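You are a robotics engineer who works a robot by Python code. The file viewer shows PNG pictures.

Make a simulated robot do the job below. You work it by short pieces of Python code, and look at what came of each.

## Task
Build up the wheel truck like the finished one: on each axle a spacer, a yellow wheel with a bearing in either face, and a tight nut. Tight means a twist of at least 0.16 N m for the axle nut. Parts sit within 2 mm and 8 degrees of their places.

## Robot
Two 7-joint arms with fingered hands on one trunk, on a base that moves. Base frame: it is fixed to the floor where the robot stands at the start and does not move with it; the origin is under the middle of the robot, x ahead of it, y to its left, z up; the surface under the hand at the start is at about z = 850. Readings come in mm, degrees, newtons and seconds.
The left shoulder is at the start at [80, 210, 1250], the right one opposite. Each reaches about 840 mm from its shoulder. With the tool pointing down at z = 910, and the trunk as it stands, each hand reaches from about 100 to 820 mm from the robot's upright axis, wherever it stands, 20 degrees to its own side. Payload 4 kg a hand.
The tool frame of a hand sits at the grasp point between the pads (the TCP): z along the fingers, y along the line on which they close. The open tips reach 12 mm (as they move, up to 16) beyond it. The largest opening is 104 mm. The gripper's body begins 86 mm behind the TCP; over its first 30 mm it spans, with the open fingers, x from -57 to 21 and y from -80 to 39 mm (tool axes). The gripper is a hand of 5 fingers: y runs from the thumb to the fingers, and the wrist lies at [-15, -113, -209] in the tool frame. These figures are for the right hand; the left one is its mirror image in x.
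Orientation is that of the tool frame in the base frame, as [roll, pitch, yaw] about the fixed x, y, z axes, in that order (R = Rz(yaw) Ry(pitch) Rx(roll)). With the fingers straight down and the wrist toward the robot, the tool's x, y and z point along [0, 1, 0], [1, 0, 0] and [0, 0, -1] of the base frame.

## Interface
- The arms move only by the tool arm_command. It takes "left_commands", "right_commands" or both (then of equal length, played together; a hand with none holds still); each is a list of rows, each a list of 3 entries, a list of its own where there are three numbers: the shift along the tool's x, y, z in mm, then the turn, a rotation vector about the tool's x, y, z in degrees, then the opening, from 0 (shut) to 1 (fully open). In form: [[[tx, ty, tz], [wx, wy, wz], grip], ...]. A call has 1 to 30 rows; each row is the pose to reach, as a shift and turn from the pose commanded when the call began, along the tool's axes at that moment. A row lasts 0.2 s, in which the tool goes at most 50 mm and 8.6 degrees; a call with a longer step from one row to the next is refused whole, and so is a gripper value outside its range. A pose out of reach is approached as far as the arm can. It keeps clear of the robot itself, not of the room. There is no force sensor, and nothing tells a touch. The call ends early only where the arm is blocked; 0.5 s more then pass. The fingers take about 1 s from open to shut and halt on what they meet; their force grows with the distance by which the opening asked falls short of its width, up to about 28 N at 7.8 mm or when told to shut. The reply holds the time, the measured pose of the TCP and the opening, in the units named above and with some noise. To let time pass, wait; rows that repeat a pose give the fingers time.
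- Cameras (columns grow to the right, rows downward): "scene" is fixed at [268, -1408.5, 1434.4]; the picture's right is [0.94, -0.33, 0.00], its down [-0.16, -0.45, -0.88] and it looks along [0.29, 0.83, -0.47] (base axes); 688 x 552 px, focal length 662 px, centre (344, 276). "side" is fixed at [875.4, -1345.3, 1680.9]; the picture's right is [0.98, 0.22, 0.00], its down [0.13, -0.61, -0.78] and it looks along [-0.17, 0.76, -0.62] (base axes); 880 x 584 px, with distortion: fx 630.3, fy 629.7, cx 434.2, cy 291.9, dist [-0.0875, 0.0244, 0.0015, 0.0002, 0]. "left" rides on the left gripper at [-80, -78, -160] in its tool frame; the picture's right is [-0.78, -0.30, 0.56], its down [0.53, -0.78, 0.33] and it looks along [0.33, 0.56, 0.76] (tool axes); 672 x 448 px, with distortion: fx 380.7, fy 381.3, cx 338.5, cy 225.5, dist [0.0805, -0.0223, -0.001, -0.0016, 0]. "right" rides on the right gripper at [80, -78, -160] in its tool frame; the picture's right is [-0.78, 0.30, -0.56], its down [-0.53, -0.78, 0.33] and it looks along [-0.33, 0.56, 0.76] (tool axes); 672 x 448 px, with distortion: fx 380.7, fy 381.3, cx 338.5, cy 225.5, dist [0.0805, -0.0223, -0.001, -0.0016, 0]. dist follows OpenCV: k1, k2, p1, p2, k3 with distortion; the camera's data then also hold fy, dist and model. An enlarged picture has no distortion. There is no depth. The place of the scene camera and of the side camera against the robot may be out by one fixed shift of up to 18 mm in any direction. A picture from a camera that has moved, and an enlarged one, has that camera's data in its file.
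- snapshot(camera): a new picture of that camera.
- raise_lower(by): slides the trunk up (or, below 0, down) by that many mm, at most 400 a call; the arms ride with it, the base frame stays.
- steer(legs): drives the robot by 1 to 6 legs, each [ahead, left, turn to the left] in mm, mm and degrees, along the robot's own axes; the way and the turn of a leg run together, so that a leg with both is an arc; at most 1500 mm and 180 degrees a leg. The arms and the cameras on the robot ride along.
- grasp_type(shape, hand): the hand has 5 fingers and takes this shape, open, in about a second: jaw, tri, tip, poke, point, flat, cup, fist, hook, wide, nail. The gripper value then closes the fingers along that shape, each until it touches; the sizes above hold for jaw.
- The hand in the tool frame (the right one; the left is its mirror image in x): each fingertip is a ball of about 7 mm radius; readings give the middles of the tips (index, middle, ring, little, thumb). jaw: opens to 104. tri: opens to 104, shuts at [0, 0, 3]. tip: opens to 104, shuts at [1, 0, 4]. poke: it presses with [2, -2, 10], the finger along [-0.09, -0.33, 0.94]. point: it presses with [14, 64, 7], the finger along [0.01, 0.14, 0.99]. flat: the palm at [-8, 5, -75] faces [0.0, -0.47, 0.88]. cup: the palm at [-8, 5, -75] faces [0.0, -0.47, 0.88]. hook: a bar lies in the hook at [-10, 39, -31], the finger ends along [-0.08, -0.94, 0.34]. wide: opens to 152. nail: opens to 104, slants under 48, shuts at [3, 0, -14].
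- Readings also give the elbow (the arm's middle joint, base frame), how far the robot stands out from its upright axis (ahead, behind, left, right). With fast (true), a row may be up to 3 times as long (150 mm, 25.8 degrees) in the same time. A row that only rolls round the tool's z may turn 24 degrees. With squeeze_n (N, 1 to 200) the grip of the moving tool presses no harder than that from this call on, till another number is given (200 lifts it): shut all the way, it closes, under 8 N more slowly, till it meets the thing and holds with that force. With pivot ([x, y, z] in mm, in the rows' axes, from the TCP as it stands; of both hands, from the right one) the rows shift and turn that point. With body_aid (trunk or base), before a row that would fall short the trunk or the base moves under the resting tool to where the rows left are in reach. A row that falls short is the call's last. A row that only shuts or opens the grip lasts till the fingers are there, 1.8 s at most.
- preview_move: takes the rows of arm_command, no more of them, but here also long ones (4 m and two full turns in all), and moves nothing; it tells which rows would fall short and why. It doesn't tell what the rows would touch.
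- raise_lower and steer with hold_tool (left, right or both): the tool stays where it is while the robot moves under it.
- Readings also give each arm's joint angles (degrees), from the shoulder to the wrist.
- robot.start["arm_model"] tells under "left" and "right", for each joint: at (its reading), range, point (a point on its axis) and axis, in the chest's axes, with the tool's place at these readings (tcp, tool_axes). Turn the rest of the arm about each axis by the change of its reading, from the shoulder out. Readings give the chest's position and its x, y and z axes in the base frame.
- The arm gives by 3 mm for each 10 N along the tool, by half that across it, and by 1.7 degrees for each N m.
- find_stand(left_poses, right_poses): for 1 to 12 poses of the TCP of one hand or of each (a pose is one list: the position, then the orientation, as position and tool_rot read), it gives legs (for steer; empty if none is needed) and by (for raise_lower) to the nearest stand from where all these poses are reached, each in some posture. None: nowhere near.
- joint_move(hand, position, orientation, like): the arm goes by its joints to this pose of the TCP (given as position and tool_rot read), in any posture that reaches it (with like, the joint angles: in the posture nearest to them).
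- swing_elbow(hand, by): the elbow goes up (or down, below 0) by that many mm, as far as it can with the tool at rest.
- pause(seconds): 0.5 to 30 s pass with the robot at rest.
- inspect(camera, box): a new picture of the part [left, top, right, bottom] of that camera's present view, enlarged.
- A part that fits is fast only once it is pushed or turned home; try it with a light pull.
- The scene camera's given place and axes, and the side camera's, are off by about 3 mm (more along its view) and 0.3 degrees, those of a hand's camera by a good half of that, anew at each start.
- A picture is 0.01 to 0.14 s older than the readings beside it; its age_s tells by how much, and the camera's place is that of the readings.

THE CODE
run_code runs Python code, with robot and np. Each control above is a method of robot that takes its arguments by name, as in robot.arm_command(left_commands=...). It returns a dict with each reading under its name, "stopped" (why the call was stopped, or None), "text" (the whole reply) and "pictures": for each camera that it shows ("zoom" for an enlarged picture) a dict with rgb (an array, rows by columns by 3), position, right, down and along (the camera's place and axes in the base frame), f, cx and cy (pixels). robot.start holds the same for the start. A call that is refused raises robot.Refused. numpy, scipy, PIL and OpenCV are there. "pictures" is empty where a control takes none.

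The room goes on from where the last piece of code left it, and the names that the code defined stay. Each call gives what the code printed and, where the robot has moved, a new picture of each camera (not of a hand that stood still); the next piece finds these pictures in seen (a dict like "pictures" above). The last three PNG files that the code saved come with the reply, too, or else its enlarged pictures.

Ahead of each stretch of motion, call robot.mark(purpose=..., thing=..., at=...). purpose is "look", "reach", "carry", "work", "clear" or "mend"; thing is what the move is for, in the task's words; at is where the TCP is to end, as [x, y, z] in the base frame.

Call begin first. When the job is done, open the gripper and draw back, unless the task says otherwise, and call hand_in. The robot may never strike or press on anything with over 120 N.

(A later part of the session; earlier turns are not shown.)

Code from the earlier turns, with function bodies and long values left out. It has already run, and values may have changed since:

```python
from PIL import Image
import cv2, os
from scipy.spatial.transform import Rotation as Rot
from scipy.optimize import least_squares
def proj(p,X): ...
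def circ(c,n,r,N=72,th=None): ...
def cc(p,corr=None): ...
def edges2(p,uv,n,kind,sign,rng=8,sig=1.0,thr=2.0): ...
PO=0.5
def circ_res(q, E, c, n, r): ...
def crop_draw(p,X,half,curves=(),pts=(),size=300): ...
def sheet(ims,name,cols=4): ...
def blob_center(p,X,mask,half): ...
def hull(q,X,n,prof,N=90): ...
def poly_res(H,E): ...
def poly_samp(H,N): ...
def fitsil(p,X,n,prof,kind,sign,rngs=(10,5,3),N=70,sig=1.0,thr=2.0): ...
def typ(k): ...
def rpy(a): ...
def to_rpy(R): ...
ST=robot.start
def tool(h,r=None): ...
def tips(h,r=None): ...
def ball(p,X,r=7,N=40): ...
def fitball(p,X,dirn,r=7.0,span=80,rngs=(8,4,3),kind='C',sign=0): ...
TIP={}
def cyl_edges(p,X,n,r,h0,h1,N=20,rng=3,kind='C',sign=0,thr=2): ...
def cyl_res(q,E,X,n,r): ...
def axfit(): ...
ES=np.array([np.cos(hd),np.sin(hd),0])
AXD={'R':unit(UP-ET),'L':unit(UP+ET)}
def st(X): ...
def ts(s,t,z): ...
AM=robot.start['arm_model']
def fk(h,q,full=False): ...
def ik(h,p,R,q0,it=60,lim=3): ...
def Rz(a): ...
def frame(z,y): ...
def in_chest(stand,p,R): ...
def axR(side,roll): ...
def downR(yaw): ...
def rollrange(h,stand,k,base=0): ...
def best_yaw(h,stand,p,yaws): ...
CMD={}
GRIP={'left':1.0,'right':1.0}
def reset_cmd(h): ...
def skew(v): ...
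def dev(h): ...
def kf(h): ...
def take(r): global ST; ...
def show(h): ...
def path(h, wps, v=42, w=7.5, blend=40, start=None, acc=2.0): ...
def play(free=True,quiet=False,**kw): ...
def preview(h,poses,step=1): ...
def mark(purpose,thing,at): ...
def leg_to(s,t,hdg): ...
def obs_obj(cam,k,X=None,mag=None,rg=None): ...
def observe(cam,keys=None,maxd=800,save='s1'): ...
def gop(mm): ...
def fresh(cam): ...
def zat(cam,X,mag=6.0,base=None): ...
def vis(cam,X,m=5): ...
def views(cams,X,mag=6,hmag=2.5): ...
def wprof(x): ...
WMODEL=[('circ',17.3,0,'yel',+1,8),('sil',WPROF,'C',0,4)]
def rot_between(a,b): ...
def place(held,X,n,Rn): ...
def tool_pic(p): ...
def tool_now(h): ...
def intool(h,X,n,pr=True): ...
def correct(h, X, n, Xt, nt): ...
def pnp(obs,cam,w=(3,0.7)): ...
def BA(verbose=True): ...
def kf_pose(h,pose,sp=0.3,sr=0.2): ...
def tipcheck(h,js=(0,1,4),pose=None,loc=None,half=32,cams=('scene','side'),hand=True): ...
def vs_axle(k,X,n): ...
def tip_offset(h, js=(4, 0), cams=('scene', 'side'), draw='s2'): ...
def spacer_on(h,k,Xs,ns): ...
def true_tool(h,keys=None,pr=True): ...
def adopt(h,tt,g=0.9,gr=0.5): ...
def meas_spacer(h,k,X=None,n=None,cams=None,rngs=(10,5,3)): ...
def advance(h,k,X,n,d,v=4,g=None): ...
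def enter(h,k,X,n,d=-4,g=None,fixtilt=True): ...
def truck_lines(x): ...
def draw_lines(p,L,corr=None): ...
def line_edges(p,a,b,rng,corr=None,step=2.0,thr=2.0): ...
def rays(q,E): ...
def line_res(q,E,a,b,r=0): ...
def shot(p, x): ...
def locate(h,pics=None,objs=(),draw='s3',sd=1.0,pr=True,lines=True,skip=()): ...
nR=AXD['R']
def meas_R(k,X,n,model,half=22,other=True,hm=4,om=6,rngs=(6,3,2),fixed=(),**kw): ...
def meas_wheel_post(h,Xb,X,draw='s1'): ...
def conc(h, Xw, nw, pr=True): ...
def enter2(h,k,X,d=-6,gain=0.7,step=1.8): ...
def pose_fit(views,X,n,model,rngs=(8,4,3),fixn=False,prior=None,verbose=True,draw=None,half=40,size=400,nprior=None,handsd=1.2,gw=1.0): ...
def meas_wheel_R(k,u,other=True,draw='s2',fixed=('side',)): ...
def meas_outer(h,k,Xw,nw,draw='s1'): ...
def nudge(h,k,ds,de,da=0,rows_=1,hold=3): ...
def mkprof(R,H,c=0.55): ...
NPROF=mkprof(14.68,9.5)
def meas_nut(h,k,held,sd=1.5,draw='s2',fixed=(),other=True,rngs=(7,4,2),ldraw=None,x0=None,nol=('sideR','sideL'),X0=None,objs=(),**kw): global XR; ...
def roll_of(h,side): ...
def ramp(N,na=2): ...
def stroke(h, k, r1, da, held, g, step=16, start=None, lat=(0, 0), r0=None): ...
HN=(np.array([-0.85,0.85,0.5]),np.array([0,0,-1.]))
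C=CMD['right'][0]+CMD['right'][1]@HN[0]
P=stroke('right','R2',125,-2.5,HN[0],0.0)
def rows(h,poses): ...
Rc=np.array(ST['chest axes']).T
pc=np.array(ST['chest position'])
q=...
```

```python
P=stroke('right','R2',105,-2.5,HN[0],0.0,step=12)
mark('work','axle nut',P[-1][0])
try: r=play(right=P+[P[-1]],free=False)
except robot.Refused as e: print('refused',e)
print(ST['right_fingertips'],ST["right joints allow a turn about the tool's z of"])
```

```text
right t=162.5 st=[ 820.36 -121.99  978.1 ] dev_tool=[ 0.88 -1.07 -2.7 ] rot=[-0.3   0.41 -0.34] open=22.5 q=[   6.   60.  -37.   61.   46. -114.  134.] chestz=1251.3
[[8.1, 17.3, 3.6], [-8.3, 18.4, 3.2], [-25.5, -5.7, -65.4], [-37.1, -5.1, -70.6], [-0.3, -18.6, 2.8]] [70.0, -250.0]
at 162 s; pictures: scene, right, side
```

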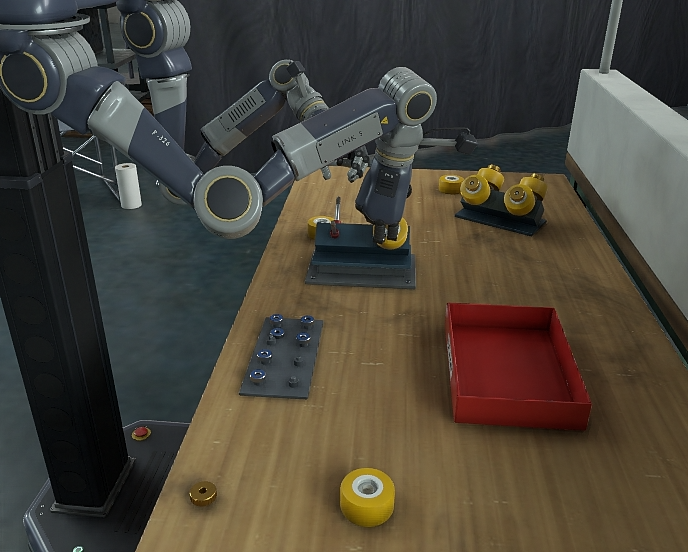

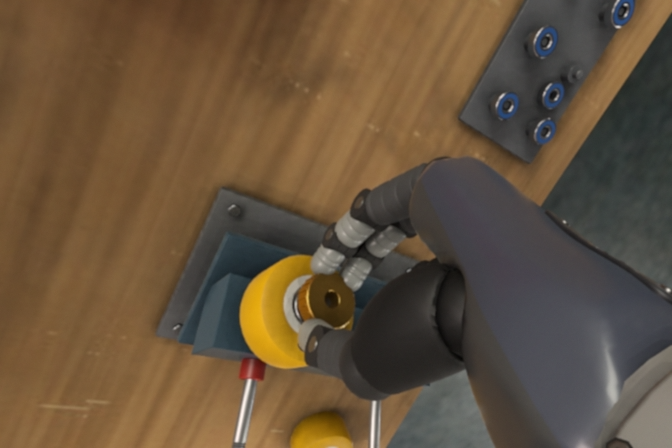

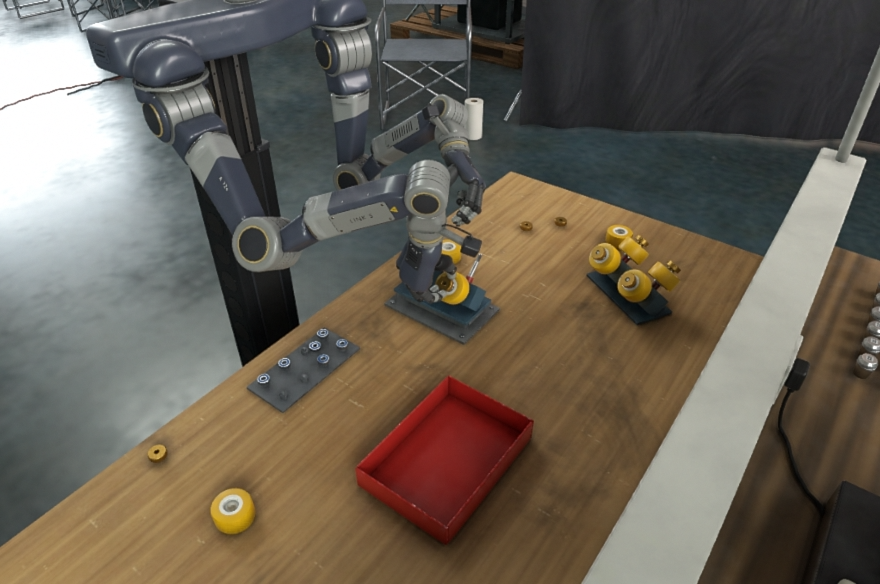

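```python
def nut_along(k,u0,cams=('left',),draw='s2',xl=None,span=3.0,half=26,pr=True,extra=()):
    # height of a nut that sits on the axle: one unknown, searched over the outline's edges
    a=AXD[k[0]]; V=[]
    for c in cams:
        if c in GRIP:
            x=xl if xl is not None else locate(c,draw=None,pr=False,skip=[k])[0]; V.append(shot(zat(c,TIP[k]+a*(u0-6),6),x))
        else: V.append(zat(c,TIP[k]+a*(u0-6),6))
    best=None
    for du in np.arange(-span,span+0.1,0.75):
        X=TIP[k]+a*(u0+du); dat=[]
        for p in V:
            q=cc(p); s=q['f']/((X-q['position'])@q['along'])
            uv,nn=poly_samp(hull(q,X,a,NPROF),120); E,_=edges2(p,uv,nn,'C',0,max(2.5,0.7*s),1.0,2)
            if len(E)>5: dat.append((p,q,E,s))
        def res(y): return [poly_res(hull(q,TIP[k]+a*y[0],a,NPROF,60),E)/s+0.07 for p,q,E,s in dat]
        def f(y): r=np.concatenate(res(y)); return np.sign(r)*0.15*np.sqrt(np.log1p((r/0.15)**2))
        y=least_squares(f,[u0+du],max_nfev=12).x; rs=res(y); sc=sum((np.abs(r)<0.2).sum() for r in rs)
        if best is None or sc>best[0]: best=(sc,y[0],dat,rs)
    sc,u,dat,rs=best; X=TIP[k]+a*u
    if draw: sheet([crop_draw(p,X-a*7,half*s,[circ(X,a,14.13,40),circ(X-a*9.5,a,14.13,40),circ(X-a*13.7,a,8,24)],[E[np.abs(r)<0.2]],520) for (p,q,E,s),r in zip(dat,rs)]+list(extra),draw,len(dat)+len(extra))
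    if pr: print(k,'nut top along',round(u,2),'inliers',sc)
    return u
XL=locate('left',draw=None,skip=['R2'])[0]
u=nut_along('R2',5.5,('left','side'),xl=XL)
```

```text
left shot [ 0.08 -0.27 -0.22  0.13  0.12  0.03] sd [0.18 0.2  0.11] {'ridge': 76, 'sideR': 73, 'sideL': 68, 'endnL': 12, 'R1': 14, 'L1': 24, 'tL1': 8, 'tR1': 17, 'endfR': 12, 'endfL': 10, 'L2': 21, 'tL2': 7} true-cmd [-0.56  0.97 -0.64]
R2 nut top along 5.14 inliers 94
at 162 s; pictures: s2.png
```

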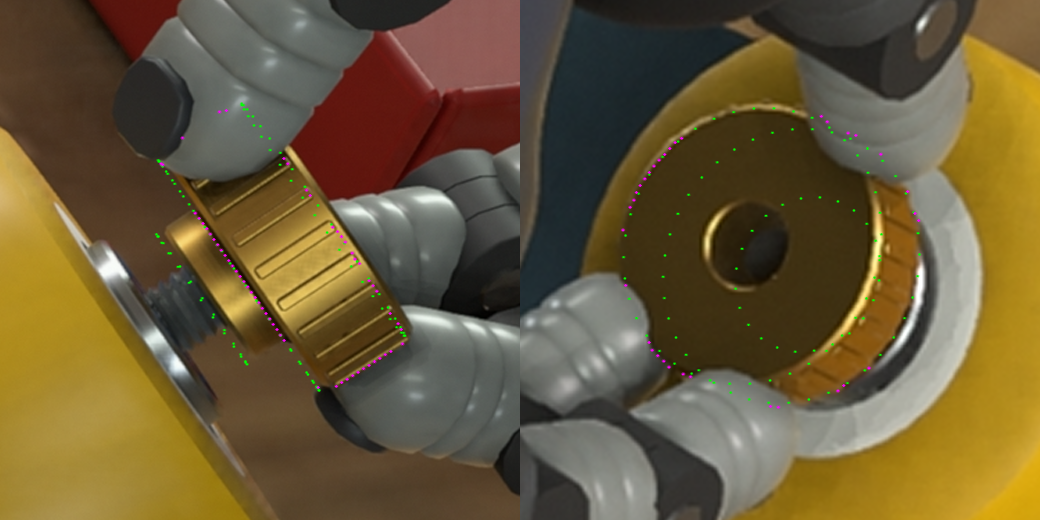

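```python
CPROF=[(7.75,-9.5),(7.75,-13.3),(7.35,-13.7)]
def goldness(rgb):
    f=cv2.GaussianBlur(rgb.astype(np.float32),(0,0),1.0); r,g,b=f[...,0],f[...,1],f[...,2]
    gr=g/(r+1); sat=(r-b)/(r+1)
    return np.clip((gr-0.45)/0.08,0,1)*np.clip((sat-0.52)/0.1,0,1)
def silmask(q,X,a,shape,profs=(NPROF,CPROF)):
    m=np.zeros(shape[:2],np.uint8)
    for pf in profs:
        H=np.array(hull(q,X,a,pf,60)); cv2.fillConvexPoly(m,np.round((H-PO)*16).astype(np.int32),255,cv2.LINE_AA,4)
    return m/255.
def nut_u(k,u0,cam,x=None,span=2.5,draw='s2',pr=True):
    a=AXD[k[0]]; p=zat(cam,TIP[k]+a*(u0-6),6)
    if cam in GRIP: p=shot(p,x if x is not None else locate(cam,draw=None,pr=False,skip=[k])[0])
    q=cc(p); G=goldness(p['rgb']); W=silmask(q,TIP[k]+a*-14.8,a,G.shape,[WMODEL[1][1]]); W=cv2.dilate(W,np.ones((5,5)))
    us=np.arange(u0-span,u0+span,0.05); sc=[]
    for u in us: m=silmask(q,TIP[k]+a*u,a,G.shape); sc.append(((G-0.25)*m*(1-W)).sum())
    u=us[int(np.argmax(sc))]; X=TIP[k]+a*u; s=q['f']/((X-q['position'])@q['along'])
    im=crop_draw(p,X-a*8,22*s,[circ(X,a,14.13,40),circ(X-a*9.5,a,14.13,40),circ(X-a*13.7,a,7.5,24),circ(TIP[k]-a*12.8,a,10.4,24)],[],520)
    g=dict(p); g['rgb']=np.repeat((G*255).astype(np.uint8)[...,None],3,2)
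    if draw: sheet([im,crop_draw(g,X-a*8,22*s,[],[],520)],draw,2)
    if pr: print(k,'nut top along',round(u,2))
    return u
u=nut_u('R2',6,'left',XL)
```

```text
R2 nut top along 5.85
at 162 s; pictures: s2.png
```

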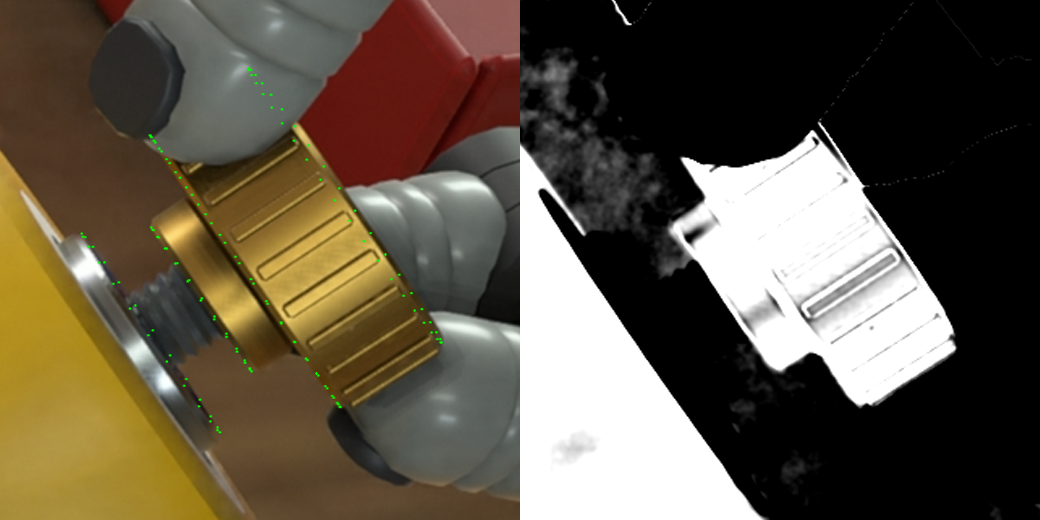

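```python
HELD={'right':np.array([0,0.9,0.5]),'left':np.array([0,0.9,0.5])}
OFFC={'right':np.zeros(3),'left':np.zeros(3)}
def npose(h,k,u,roll,g):
    R=axR(k[0],roll); return (TIP[k]+AXD[k[0]]*u+OFFC[h]-R@HELD[h],R,g)
def nroll(h,k,u0,u1,r0,r1,g,step):
    N=int(np.ceil(abs(r1-r0)/step))+2
    return [npose(h,k,u0+(u1-u0)*w,r0+(r1-r0)*w,g) for w in ramp(N)]
def back(h,k,u,r0,r1,go=0.38,step=21):
    # open, then roll back round the nut, blending from the present pose to the ideal one
    p,R=CMD[h]; P=nroll(h,k,u,u,r0,r1,go,step); q=npose(h,k,u,r0,go); d=p-q[0]; dR=Rot.from_matrix(R@q[1].T).as_rotvec(); N=len(P)
    P=[(pp+d*max(0,1-(i+1)/4),Rot.from_rotvec(dR*max(0,1-(i+1)/4)).as_matrix()@RR,g) for i,(pp,RR,g) in enumerate(P)]
    return [(p,R,go)]+P
P=back('right','R2',5.85,105,-90)
mark('work','axle nut',P[-1][0]); r=play(right=P,free=False); print(ST['right_fingertips'])
xr,tr=locate('right',draw=None,skip=['R2'],sd=1.5,nol=('sideR','sideL')); print('nut in tool',tr[1].T@(TIP['R2']+nR*5.85-tr[0]))
u=nut_u('R2',6,'left')
```

```text
right t=166.4 st=[ 818.32 -122.58  976.4 ] dev_tool=[-0.45  0.41  0.07] rot=[-0.2  -0.06 -0.23] open=39.2 q=[ 26.  49. -46.  48. 115. -84. -92.] chestz=1250.9
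[[9.2, 26.1, 4.0], [-8.1, 27.1, 4.8], [-25.0, -6.4, -55.0], [-35.6, -8.4, -62.1], [-0.2, -28.5, 2.1]]
right shot [-0.73 -1.34  0.67 -0.24 -0.04  0.1 ] sd [0.2  0.21 0.12] {'ridge': 60, 'endnR': 14, 'R1': 27, 'L1': 5, 'L2': 16, 'tL2': 8, 'tL1': 1, 'tR1': 12, 'endfR': 4, 'endfL': 1} true-cmd [-0.85  0.28  0.11]
nut in tool [-0.85  0.62  0.38]
R2 nut top along 5.9
at 166 s; pictures: scene, right, side, s2.png
```

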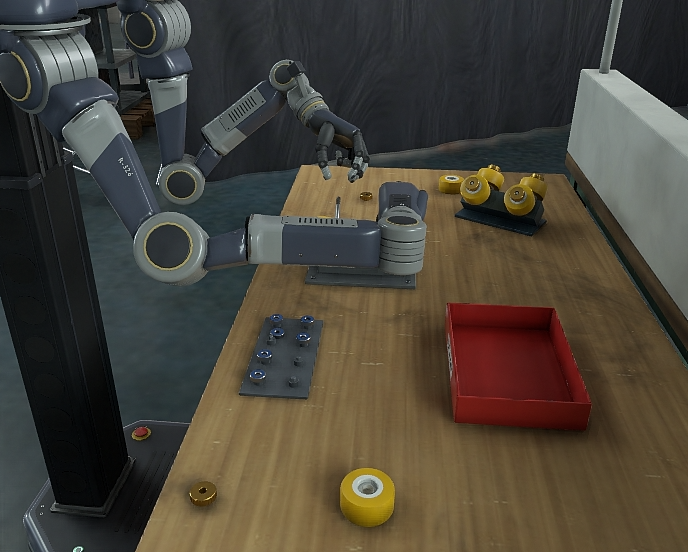

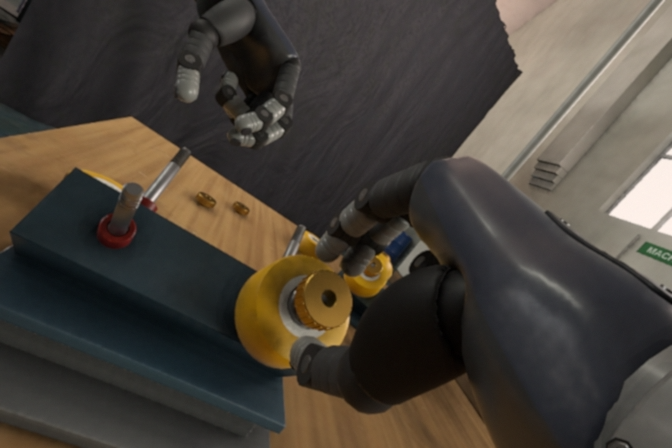

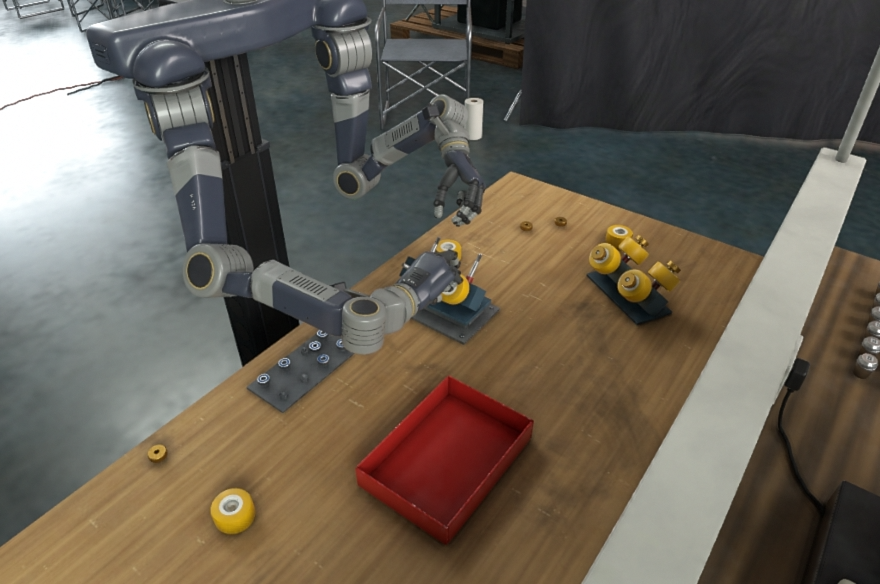

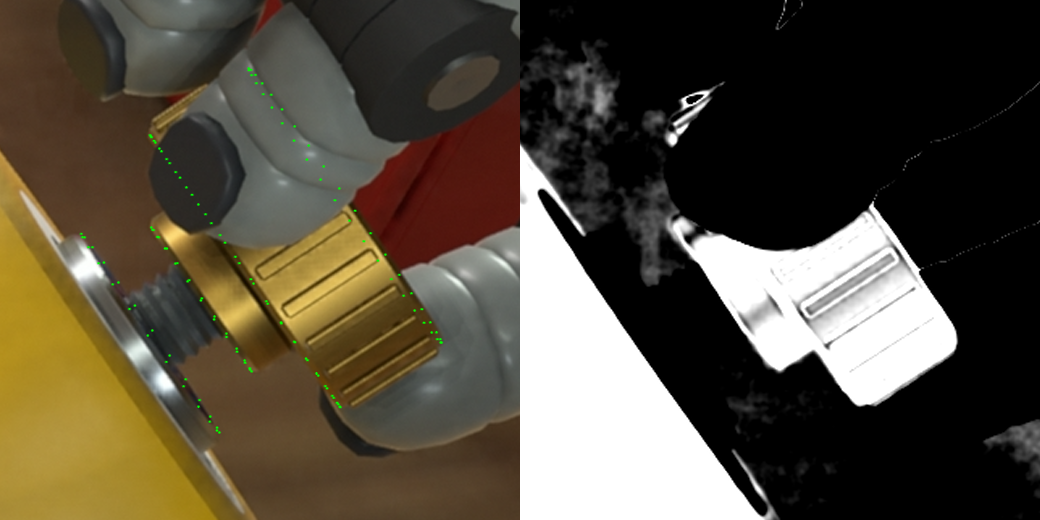

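```python
OFFC['right']=ES*0.5
def fwd(h,k,u0,u1,r0,r1,step=15,start=None):
    p,R=(CMD[h] if start is None else start[:2]); return [(p,R,0.0)]+nroll(h,k,u0,u1,r0,r1,0.0,step)
P=fwd('right','R2',5.85,5.0,-90,105)
mark('work','axle nut',P[-1][0]); r=play(right=P,free=False,squeeze_n=12); print(ST['right_fingertips'])
u=nut_u('R2',5,'left')
```

```text
right t=170.6 st=[ 819.63 -120.13  977.1 ] dev_tool=[ 0.77 -1.1   0.46] rot=[-0.32  0.58 -0.62] open=24.1 q=[   8.   60.  -41.   62.   50. -113.  135.] chestz=1250.2
[[7.9, 18.1, 2.5], [-10.0, 18.1, 3.3], [-25.5, -4.0, -64.5], [-37.2, -5.4, -70.6], [-1.0, -18.6, 1.8]]
R2 nut top along 5.25
at 171 s; pictures: scene, right, side, s2.png
```

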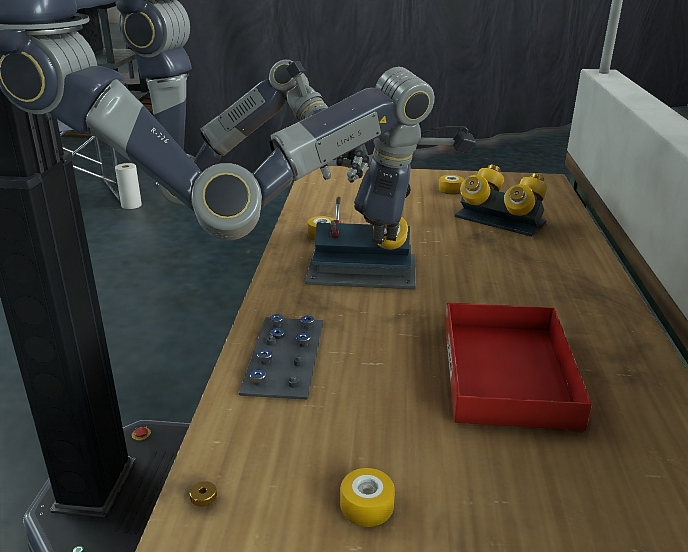

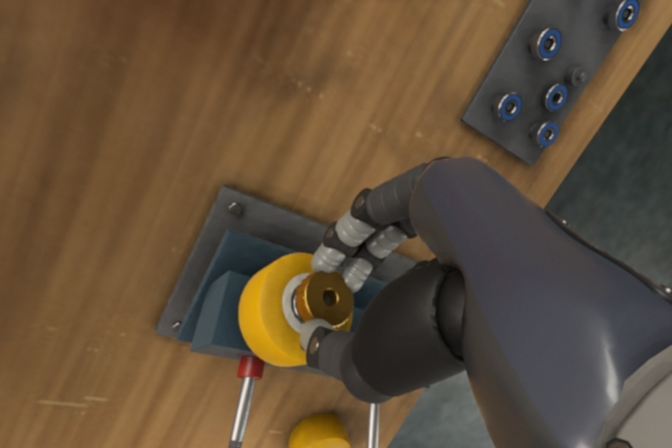

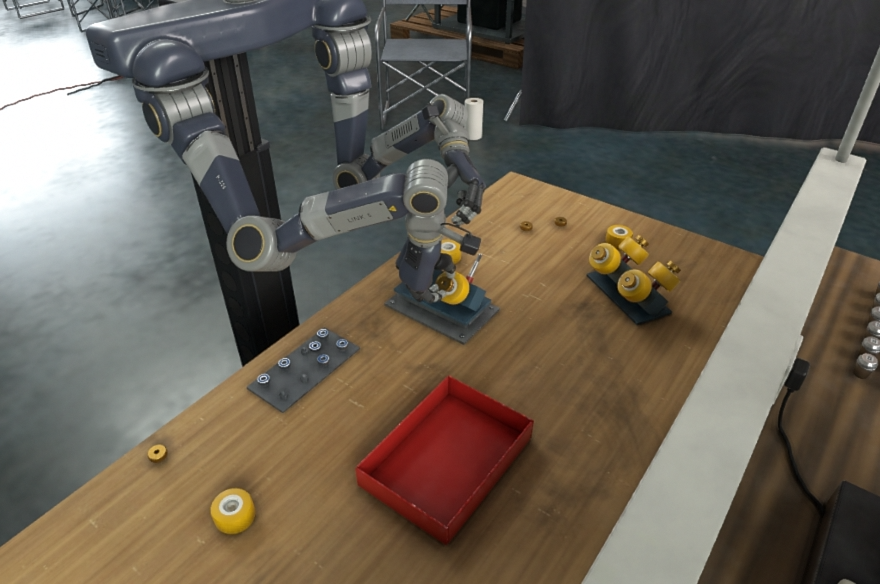

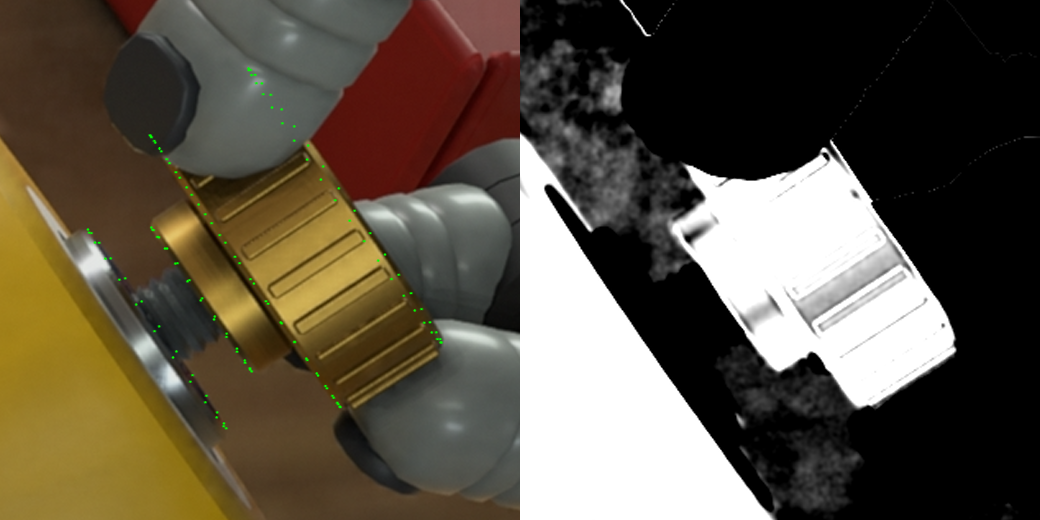

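```python
def cycle(h,k,u,ra,rb,rc=None,push=0.15,**kw):
    rc=ra if rc is None else rc
    B=back(h,k,u,ra,rb); u1=u-1.25*abs(rc-rb)/360
    F=fwd(h,k,u,u1-push,rb,rc,start=B[-1]); mark('work','axle nut',F[-1][0])
    if len(B+F)<=30: play(**{h:B+F},free=False,**kw)
    else: play(**{h:B},free=False,quiet=True,**kw); play(**{h:F},free=False)
    return u1
for i in range(5):
    u1=cycle('right','R2',u,105,-90)
    um=nut_u('R2',u1,'left',span=1.5)
    if abs(um-u1)>0.4: u=um; print('unexpected'); break
    u=um
```

```text
right t=178.7 st=[ 818.29 -120.07  976.8 ] dev_tool=[-0.48 -0.6   0.13] rot=[-0.2   0.57 -0.48] open=22.6 q=[  10.   62.  -45.   62.   54. -111.  137.] chestz=1251.1
R2 nut top along 4.62
right t=187.2 st=[ 818.92 -121.    976.6 ] dev_tool=[ 0.34  0.02 -1.  ] rot=[-0.52  0.22 -0.27] open=20.8 q=[  10.   63.  -48.   61.   56. -110.  137.] chestz=1251.1
R2 nut top along 3.95
right t=195.6 st=[ 817.95 -120.78  974.8 ] dev_tool=[-0.33  1.34 -0.24] rot=[-0.42  0.29 -0.34] open=20.0 q=[  11.   63.  -50.   61.   58. -109.  138.] chestz=1252.1
R2 nut top along 3.37
right t=203.7 st=[ 818.8  -120.72  976.2 ] dev_tool=[ 0.23  0.15 -1.78] rot=[-0.67 -0.13 -0.35] open=21.2 q=[   9.   62.  -46.   61.   54. -111.  136.] chestz=1249.7
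R2 nut top along 2.64
right t=212.0 st=[ 818.88 -120.9   976.3 ] dev_tool=[ 0.34  0.18 -2.7 ] rot=[-0.42  0.29 -0.34] open=19.0 q=[  11.   63.  -50.   61.   58. -109.  138.] chestz=1251.1
R2 nut top along 1.96
at 212 s; pictures: scene, right, side, s2.png
```

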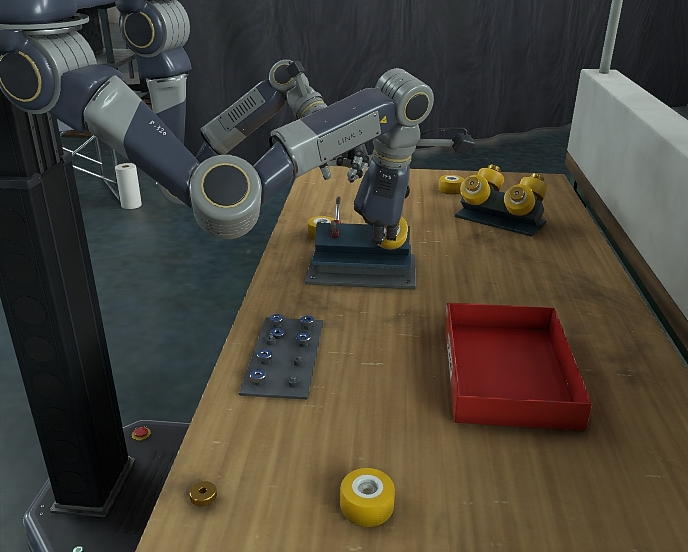

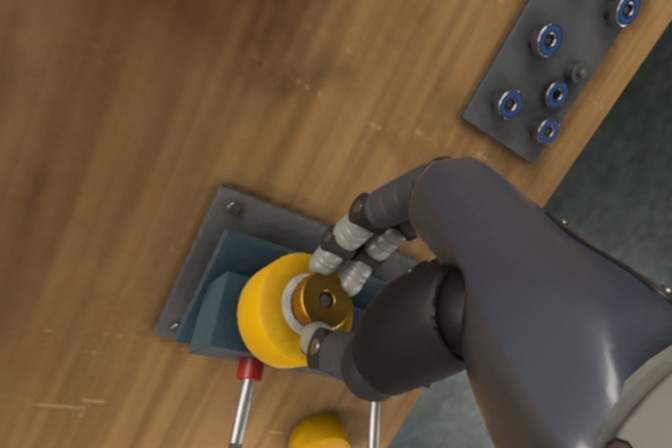

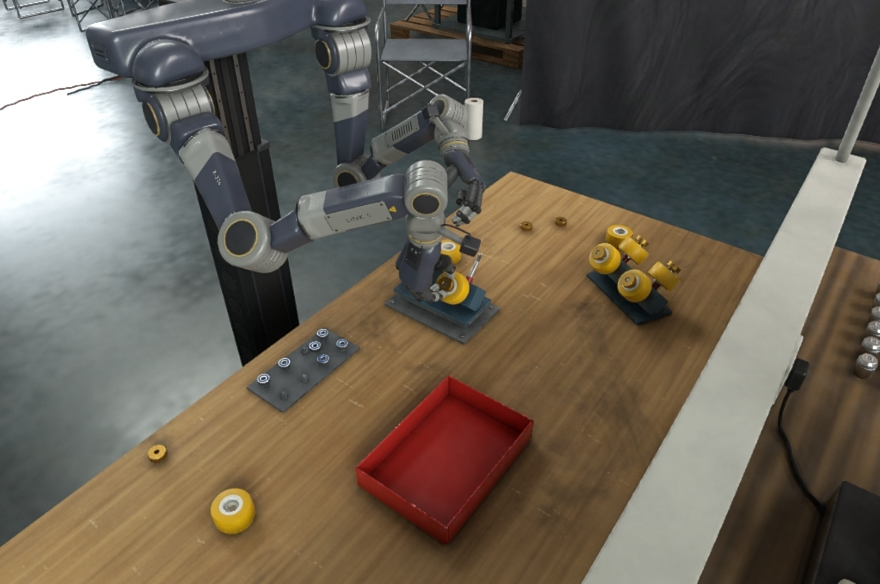

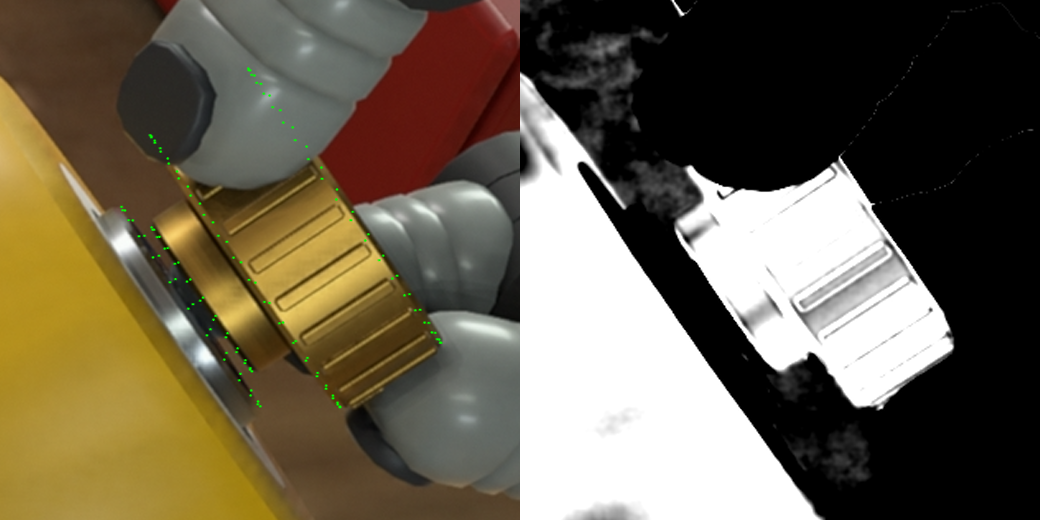

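```python
u1=cycle('right','R2',u,105,-90,push=0.0); print(ST['right_fingertips'])
u=nut_u('R2',u1,'left',span=1.5)
```

```text
right t=220.7 st=[ 824.52 -120.78  973.  ] dev_tool=[ 6.37  0.92 -0.67] rot=[-0.21  1.2  -0.4 ] open=19.8 q=[  11.   62.  -48.   62.   56. -109.  138.] chestz=1250.8
[[7.7, 11.5, 1.6], [-8.8, 17.9, 3.8], [-25.0, -4.0, -65.8], [-37.2, -4.6, -69.8], [5.6, -14.1, 2.4]]
R2 nut top along 1.44
at 221 s; pictures: scene, right, side, s2.png
```

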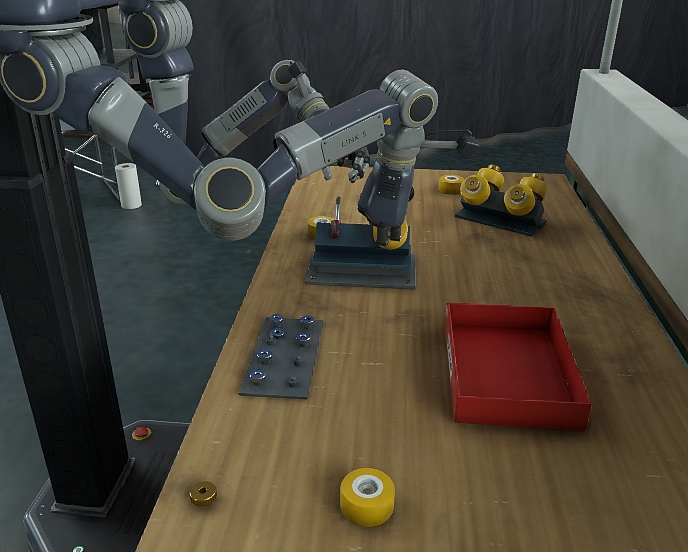

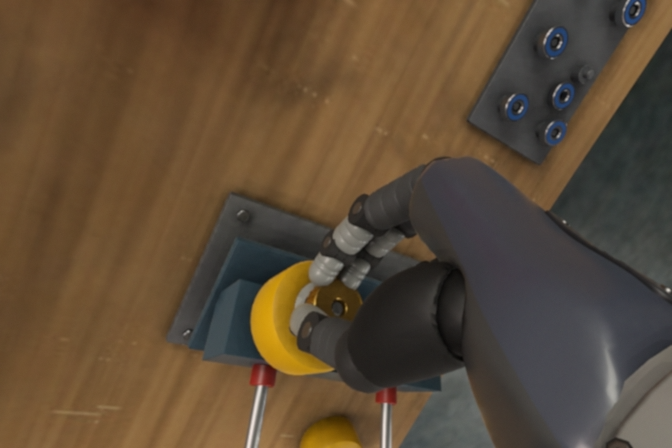

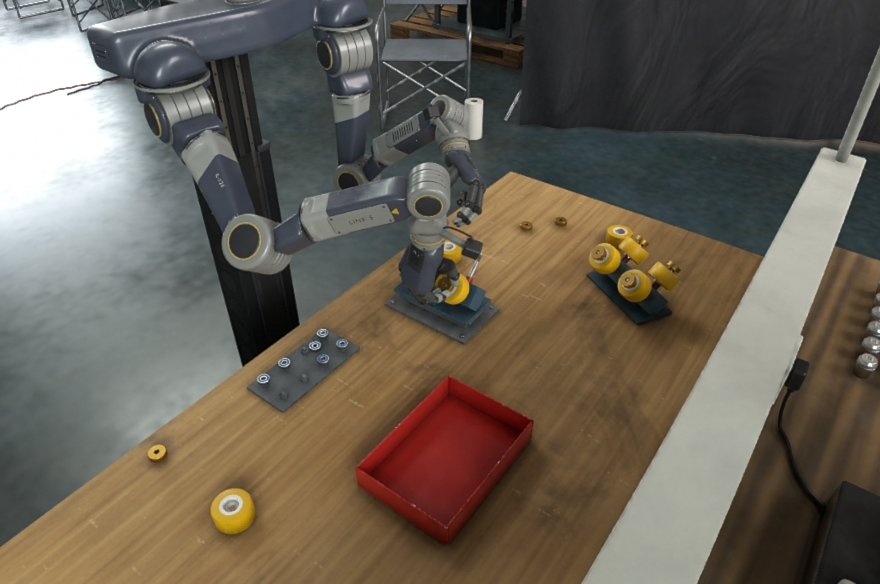

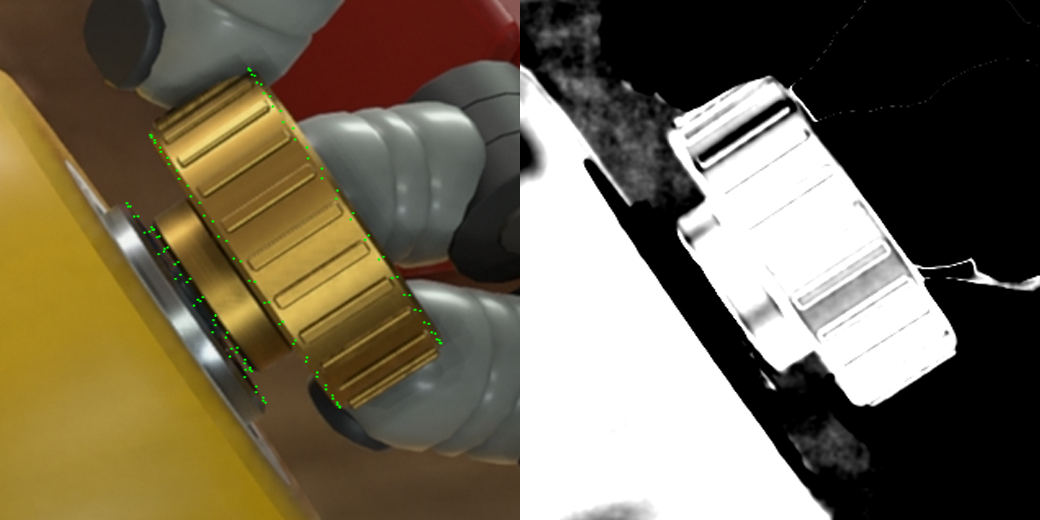

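```python
def ribs(k,u,cam,x=None):
    a=AXD[k[0]]; e=np.cross(a,ES); p=zat(cam,TIP[k]+a*(u-6),6)
    if cam in GRIP: p=shot(p,x if x is not None else locate(cam,draw=None,pr=False,skip=[k])[0])
    q=cc(p); C=TIP[k]+a*u; v=q['position']-C; th0=np.degrees(np.arctan2(v@e,v@ES))
    th=np.round(th0)+np.arange(-60,60,0.25); hs=np.arange(0.5,-10.5,-0.125)
    T,H=np.meshgrid(np.radians(th),hs); Pw=C+14.8*(np.cos(T)[...,None]*ES+np.sin(T)[...,None]*e)+H[...,None]*a
    uv=proj(q,Pw.reshape(-1,3)).reshape(T.shape+(2,))-PO
    im=cv2.remap(p['rgb'],uv[...,0].astype(np.float32),uv[...,1].astype(np.float32),cv2.INTER_CUBIC)
    G=goldness(im); L=im[...,0].astype(float); m=(hs<-2.5)&(hs>-7.5); prof=L[m].mean(0); ok=G[m].mean(0)>0.6
    d=np.abs(prof-cv2.GaussianBlur(prof[None],(0,0),4)[0])/(cv2.GaussianBlur(prof[None],(0,0),12)[0]+5)*ok
    z=(d*np.exp(1j*np.radians(th)*24)).sum(); return np.degrees(np.angle(z))/24,abs(z)/d.sum(),im
ph0,cf,im0=ribs('R2',u,'left'); print(ph0,cf)
B=back('right','R2',u,105,45); mark('work','axle nut',B[-1][0]); play(right=B,free=False)
ph1,cf,im1=ribs('R2',u,'left'); print(ph1,cf)
F=fwd('right','R2',u,u,45,75,step=6)
play(right=F+[F[-1]],free=False,squeeze_n=200); print(ST['right_fingertips'])
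ph2,cf,im2=ribs('R2',u,'left'); print(ph2,cf)
sheet([im0,im1,im2],'s1',1); u2=nut_u('R2',u,'left',span=1.5)
```

```text
1.845731913629187 0.35518940741067906
right t=223.1 st=[ 819.28 -118.86  975.1 ] dev_tool=[ 1.5   0.68 -0.79] rot=[ 0.01 -0.1  -0.31] open=38.8 q=[ 30.  50. -63.  91.  42. -81.  96.] chestz=1250.5
4.110847023328197 0.5748426551972393
right t=226.0 st=[ 819.61 -118.38  974.9 ] dev_tool=[ 1.57 -0.14 -0.3 ] rot=[ 0.01  0.34 -0.45] open=18.5 q=[ 19.  56. -54.  79.  48. -99. 119.] chestz=1250.4
[[10.6, 15.8, 4.5], [-10.6, 16.3, 2.9], [-25.2, -3.6, -64.8], [-36.7, -5.8, -70.4], [-3.7, -17.6, 2.1]]
-7.1796444537631645 0.4527767940853697
R2 nut top along 1.29
at 226 s; pictures: scene, right, side, s1.png, s2.png
```

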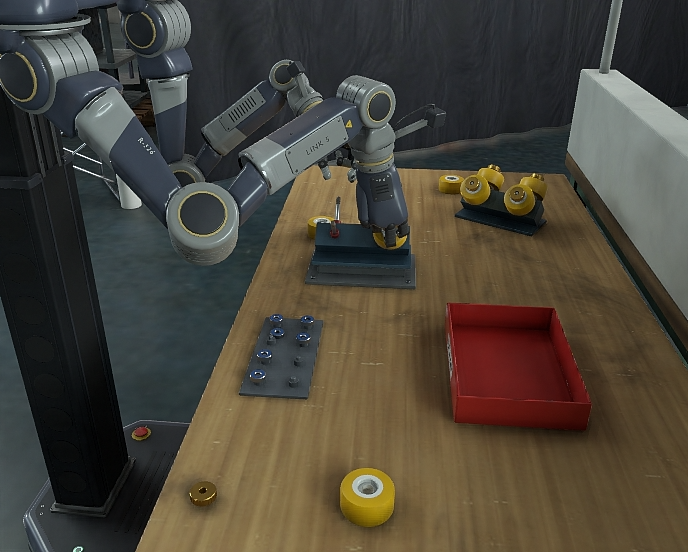

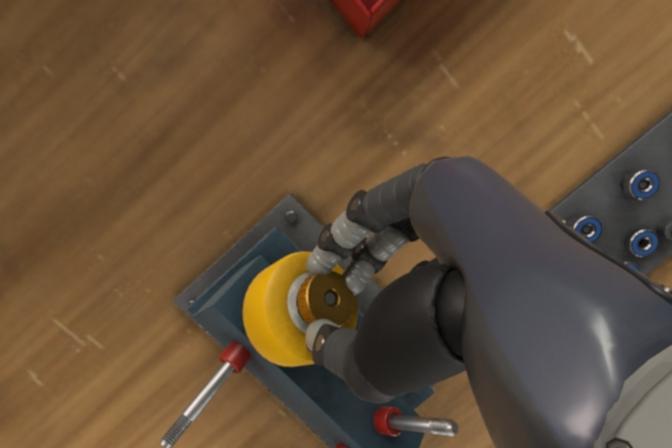

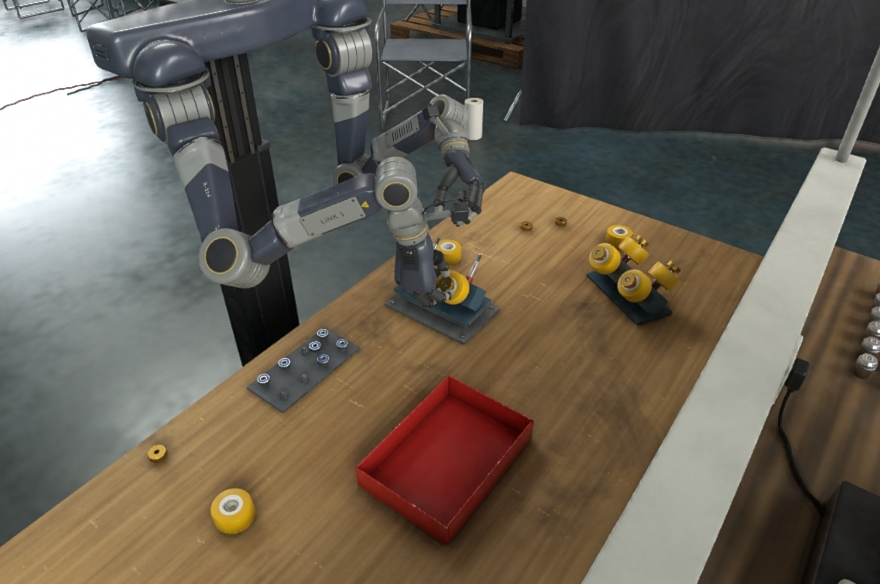

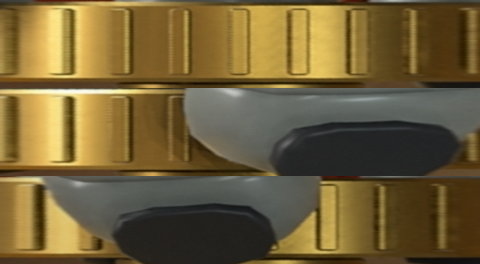

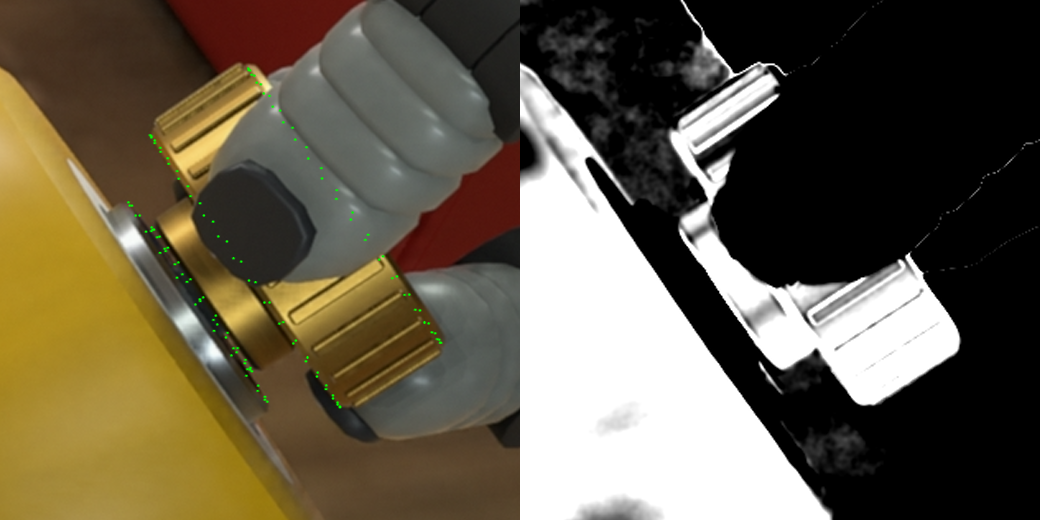

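```python
F=nroll('right','R2',u,u,75,87,0.0,5)
play(right=F+[F[-1]],free=False); print(ST['right_fingertips'])
ph3,cf,im3=ribs('R2',u,'left'); print(ph3,cf)
sheet([im0,im2,im3],'s1',1); Image.open('s1.png').resize((960,528)).save('s1.png'); u2=nut_u('R2',u,'left',span=1.5)
```

```text
right t=227.4 st=[ 819.59 -118.83  974.7 ] dev_tool=[ 1.27  0.02 -0.48] rot=[-0.04  0.13 -0.69] open=18.7 q=[  15.   59.  -52.   73.   51. -103.  126.] chestz=1250.9
[[9.4, 17.2, 4.4], [-10.1, 16.9, 2.7], [-25.2, -3.6, -64.8], [-36.7, -5.8, -70.4], [-3.0, -17.6, 2.0]]
-0.8256327891319969 0.5491941820803511
R2 nut top along 1.49
at 227 s; pictures: scene, right, side, s1.png, s2.png
```

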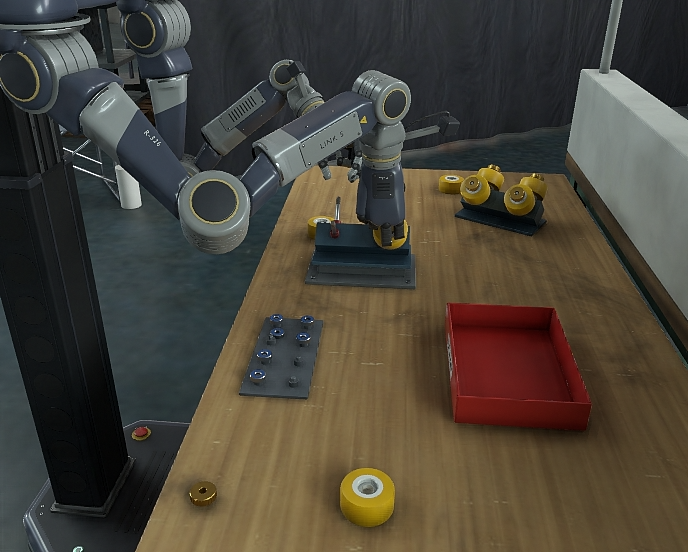

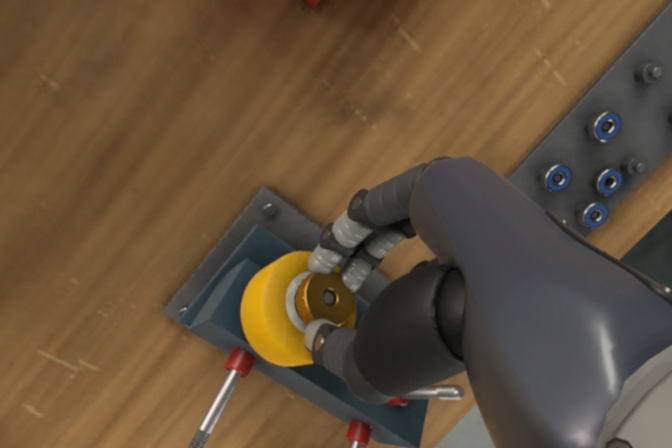

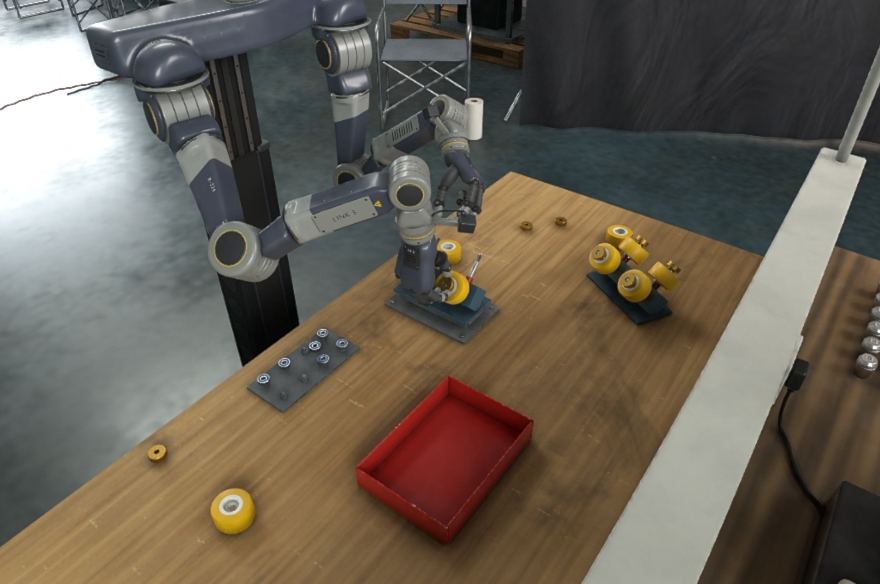

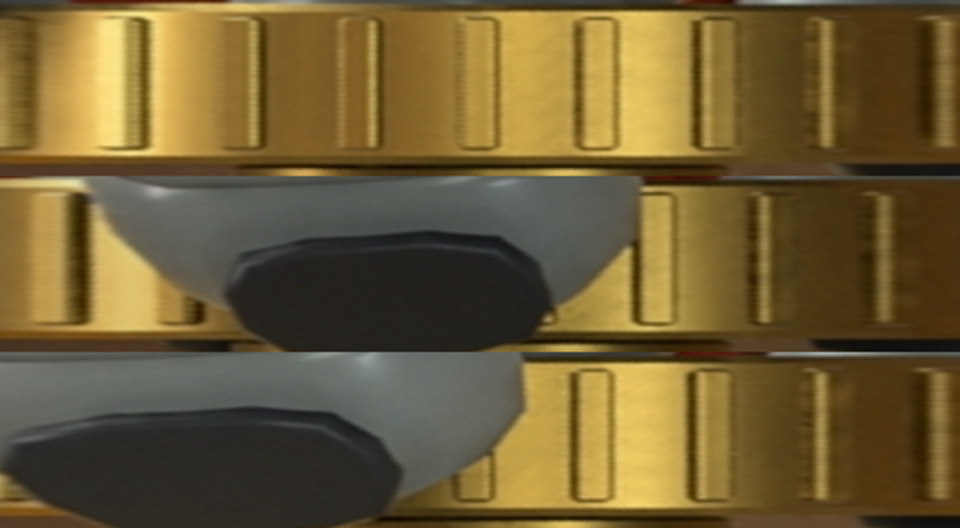

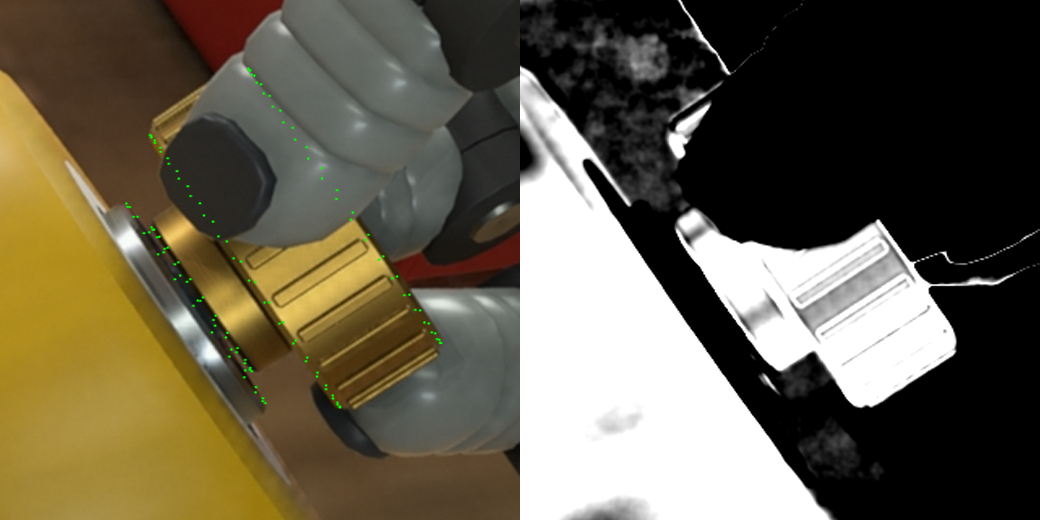

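```python
F=nroll('right','R2',u,u,87,101,0.0,5)
play(right=F+[F[-1]],free=False); print(ST['right_fingertips'])
ph4,cf,im4=ribs('R2',u,'left'); print(ph4,cf)
sheet([im2,im3,im4],'s1',1); Image.open('s1.png').resize((960,528)).save('s1.png'); u2=nut_u('R2',u,'left',span=1.5)
```

```text
right t=229.0 st=[ 820.03 -125.65  968.5 ] dev_tool=[ 3.23  8.68 -0.8 ] rot=[-0.85  0.    0.21] open=6.7 q=[  11.   61.  -48.   64.   54. -109.  134.] chestz=1250.7
[[6.8, 9.9, 3.3], [-10.6, 9.5, 3.2], [-25.2, -3.6, -64.8], [-36.7, -5.8, -70.4], [16.1, 9.8, -7.2]]
1.1747012732577586 0.37781347631494056
R2 nut top along 1.44
at 229 s; pictures: scene, right, side, s1.png, s2.png
```

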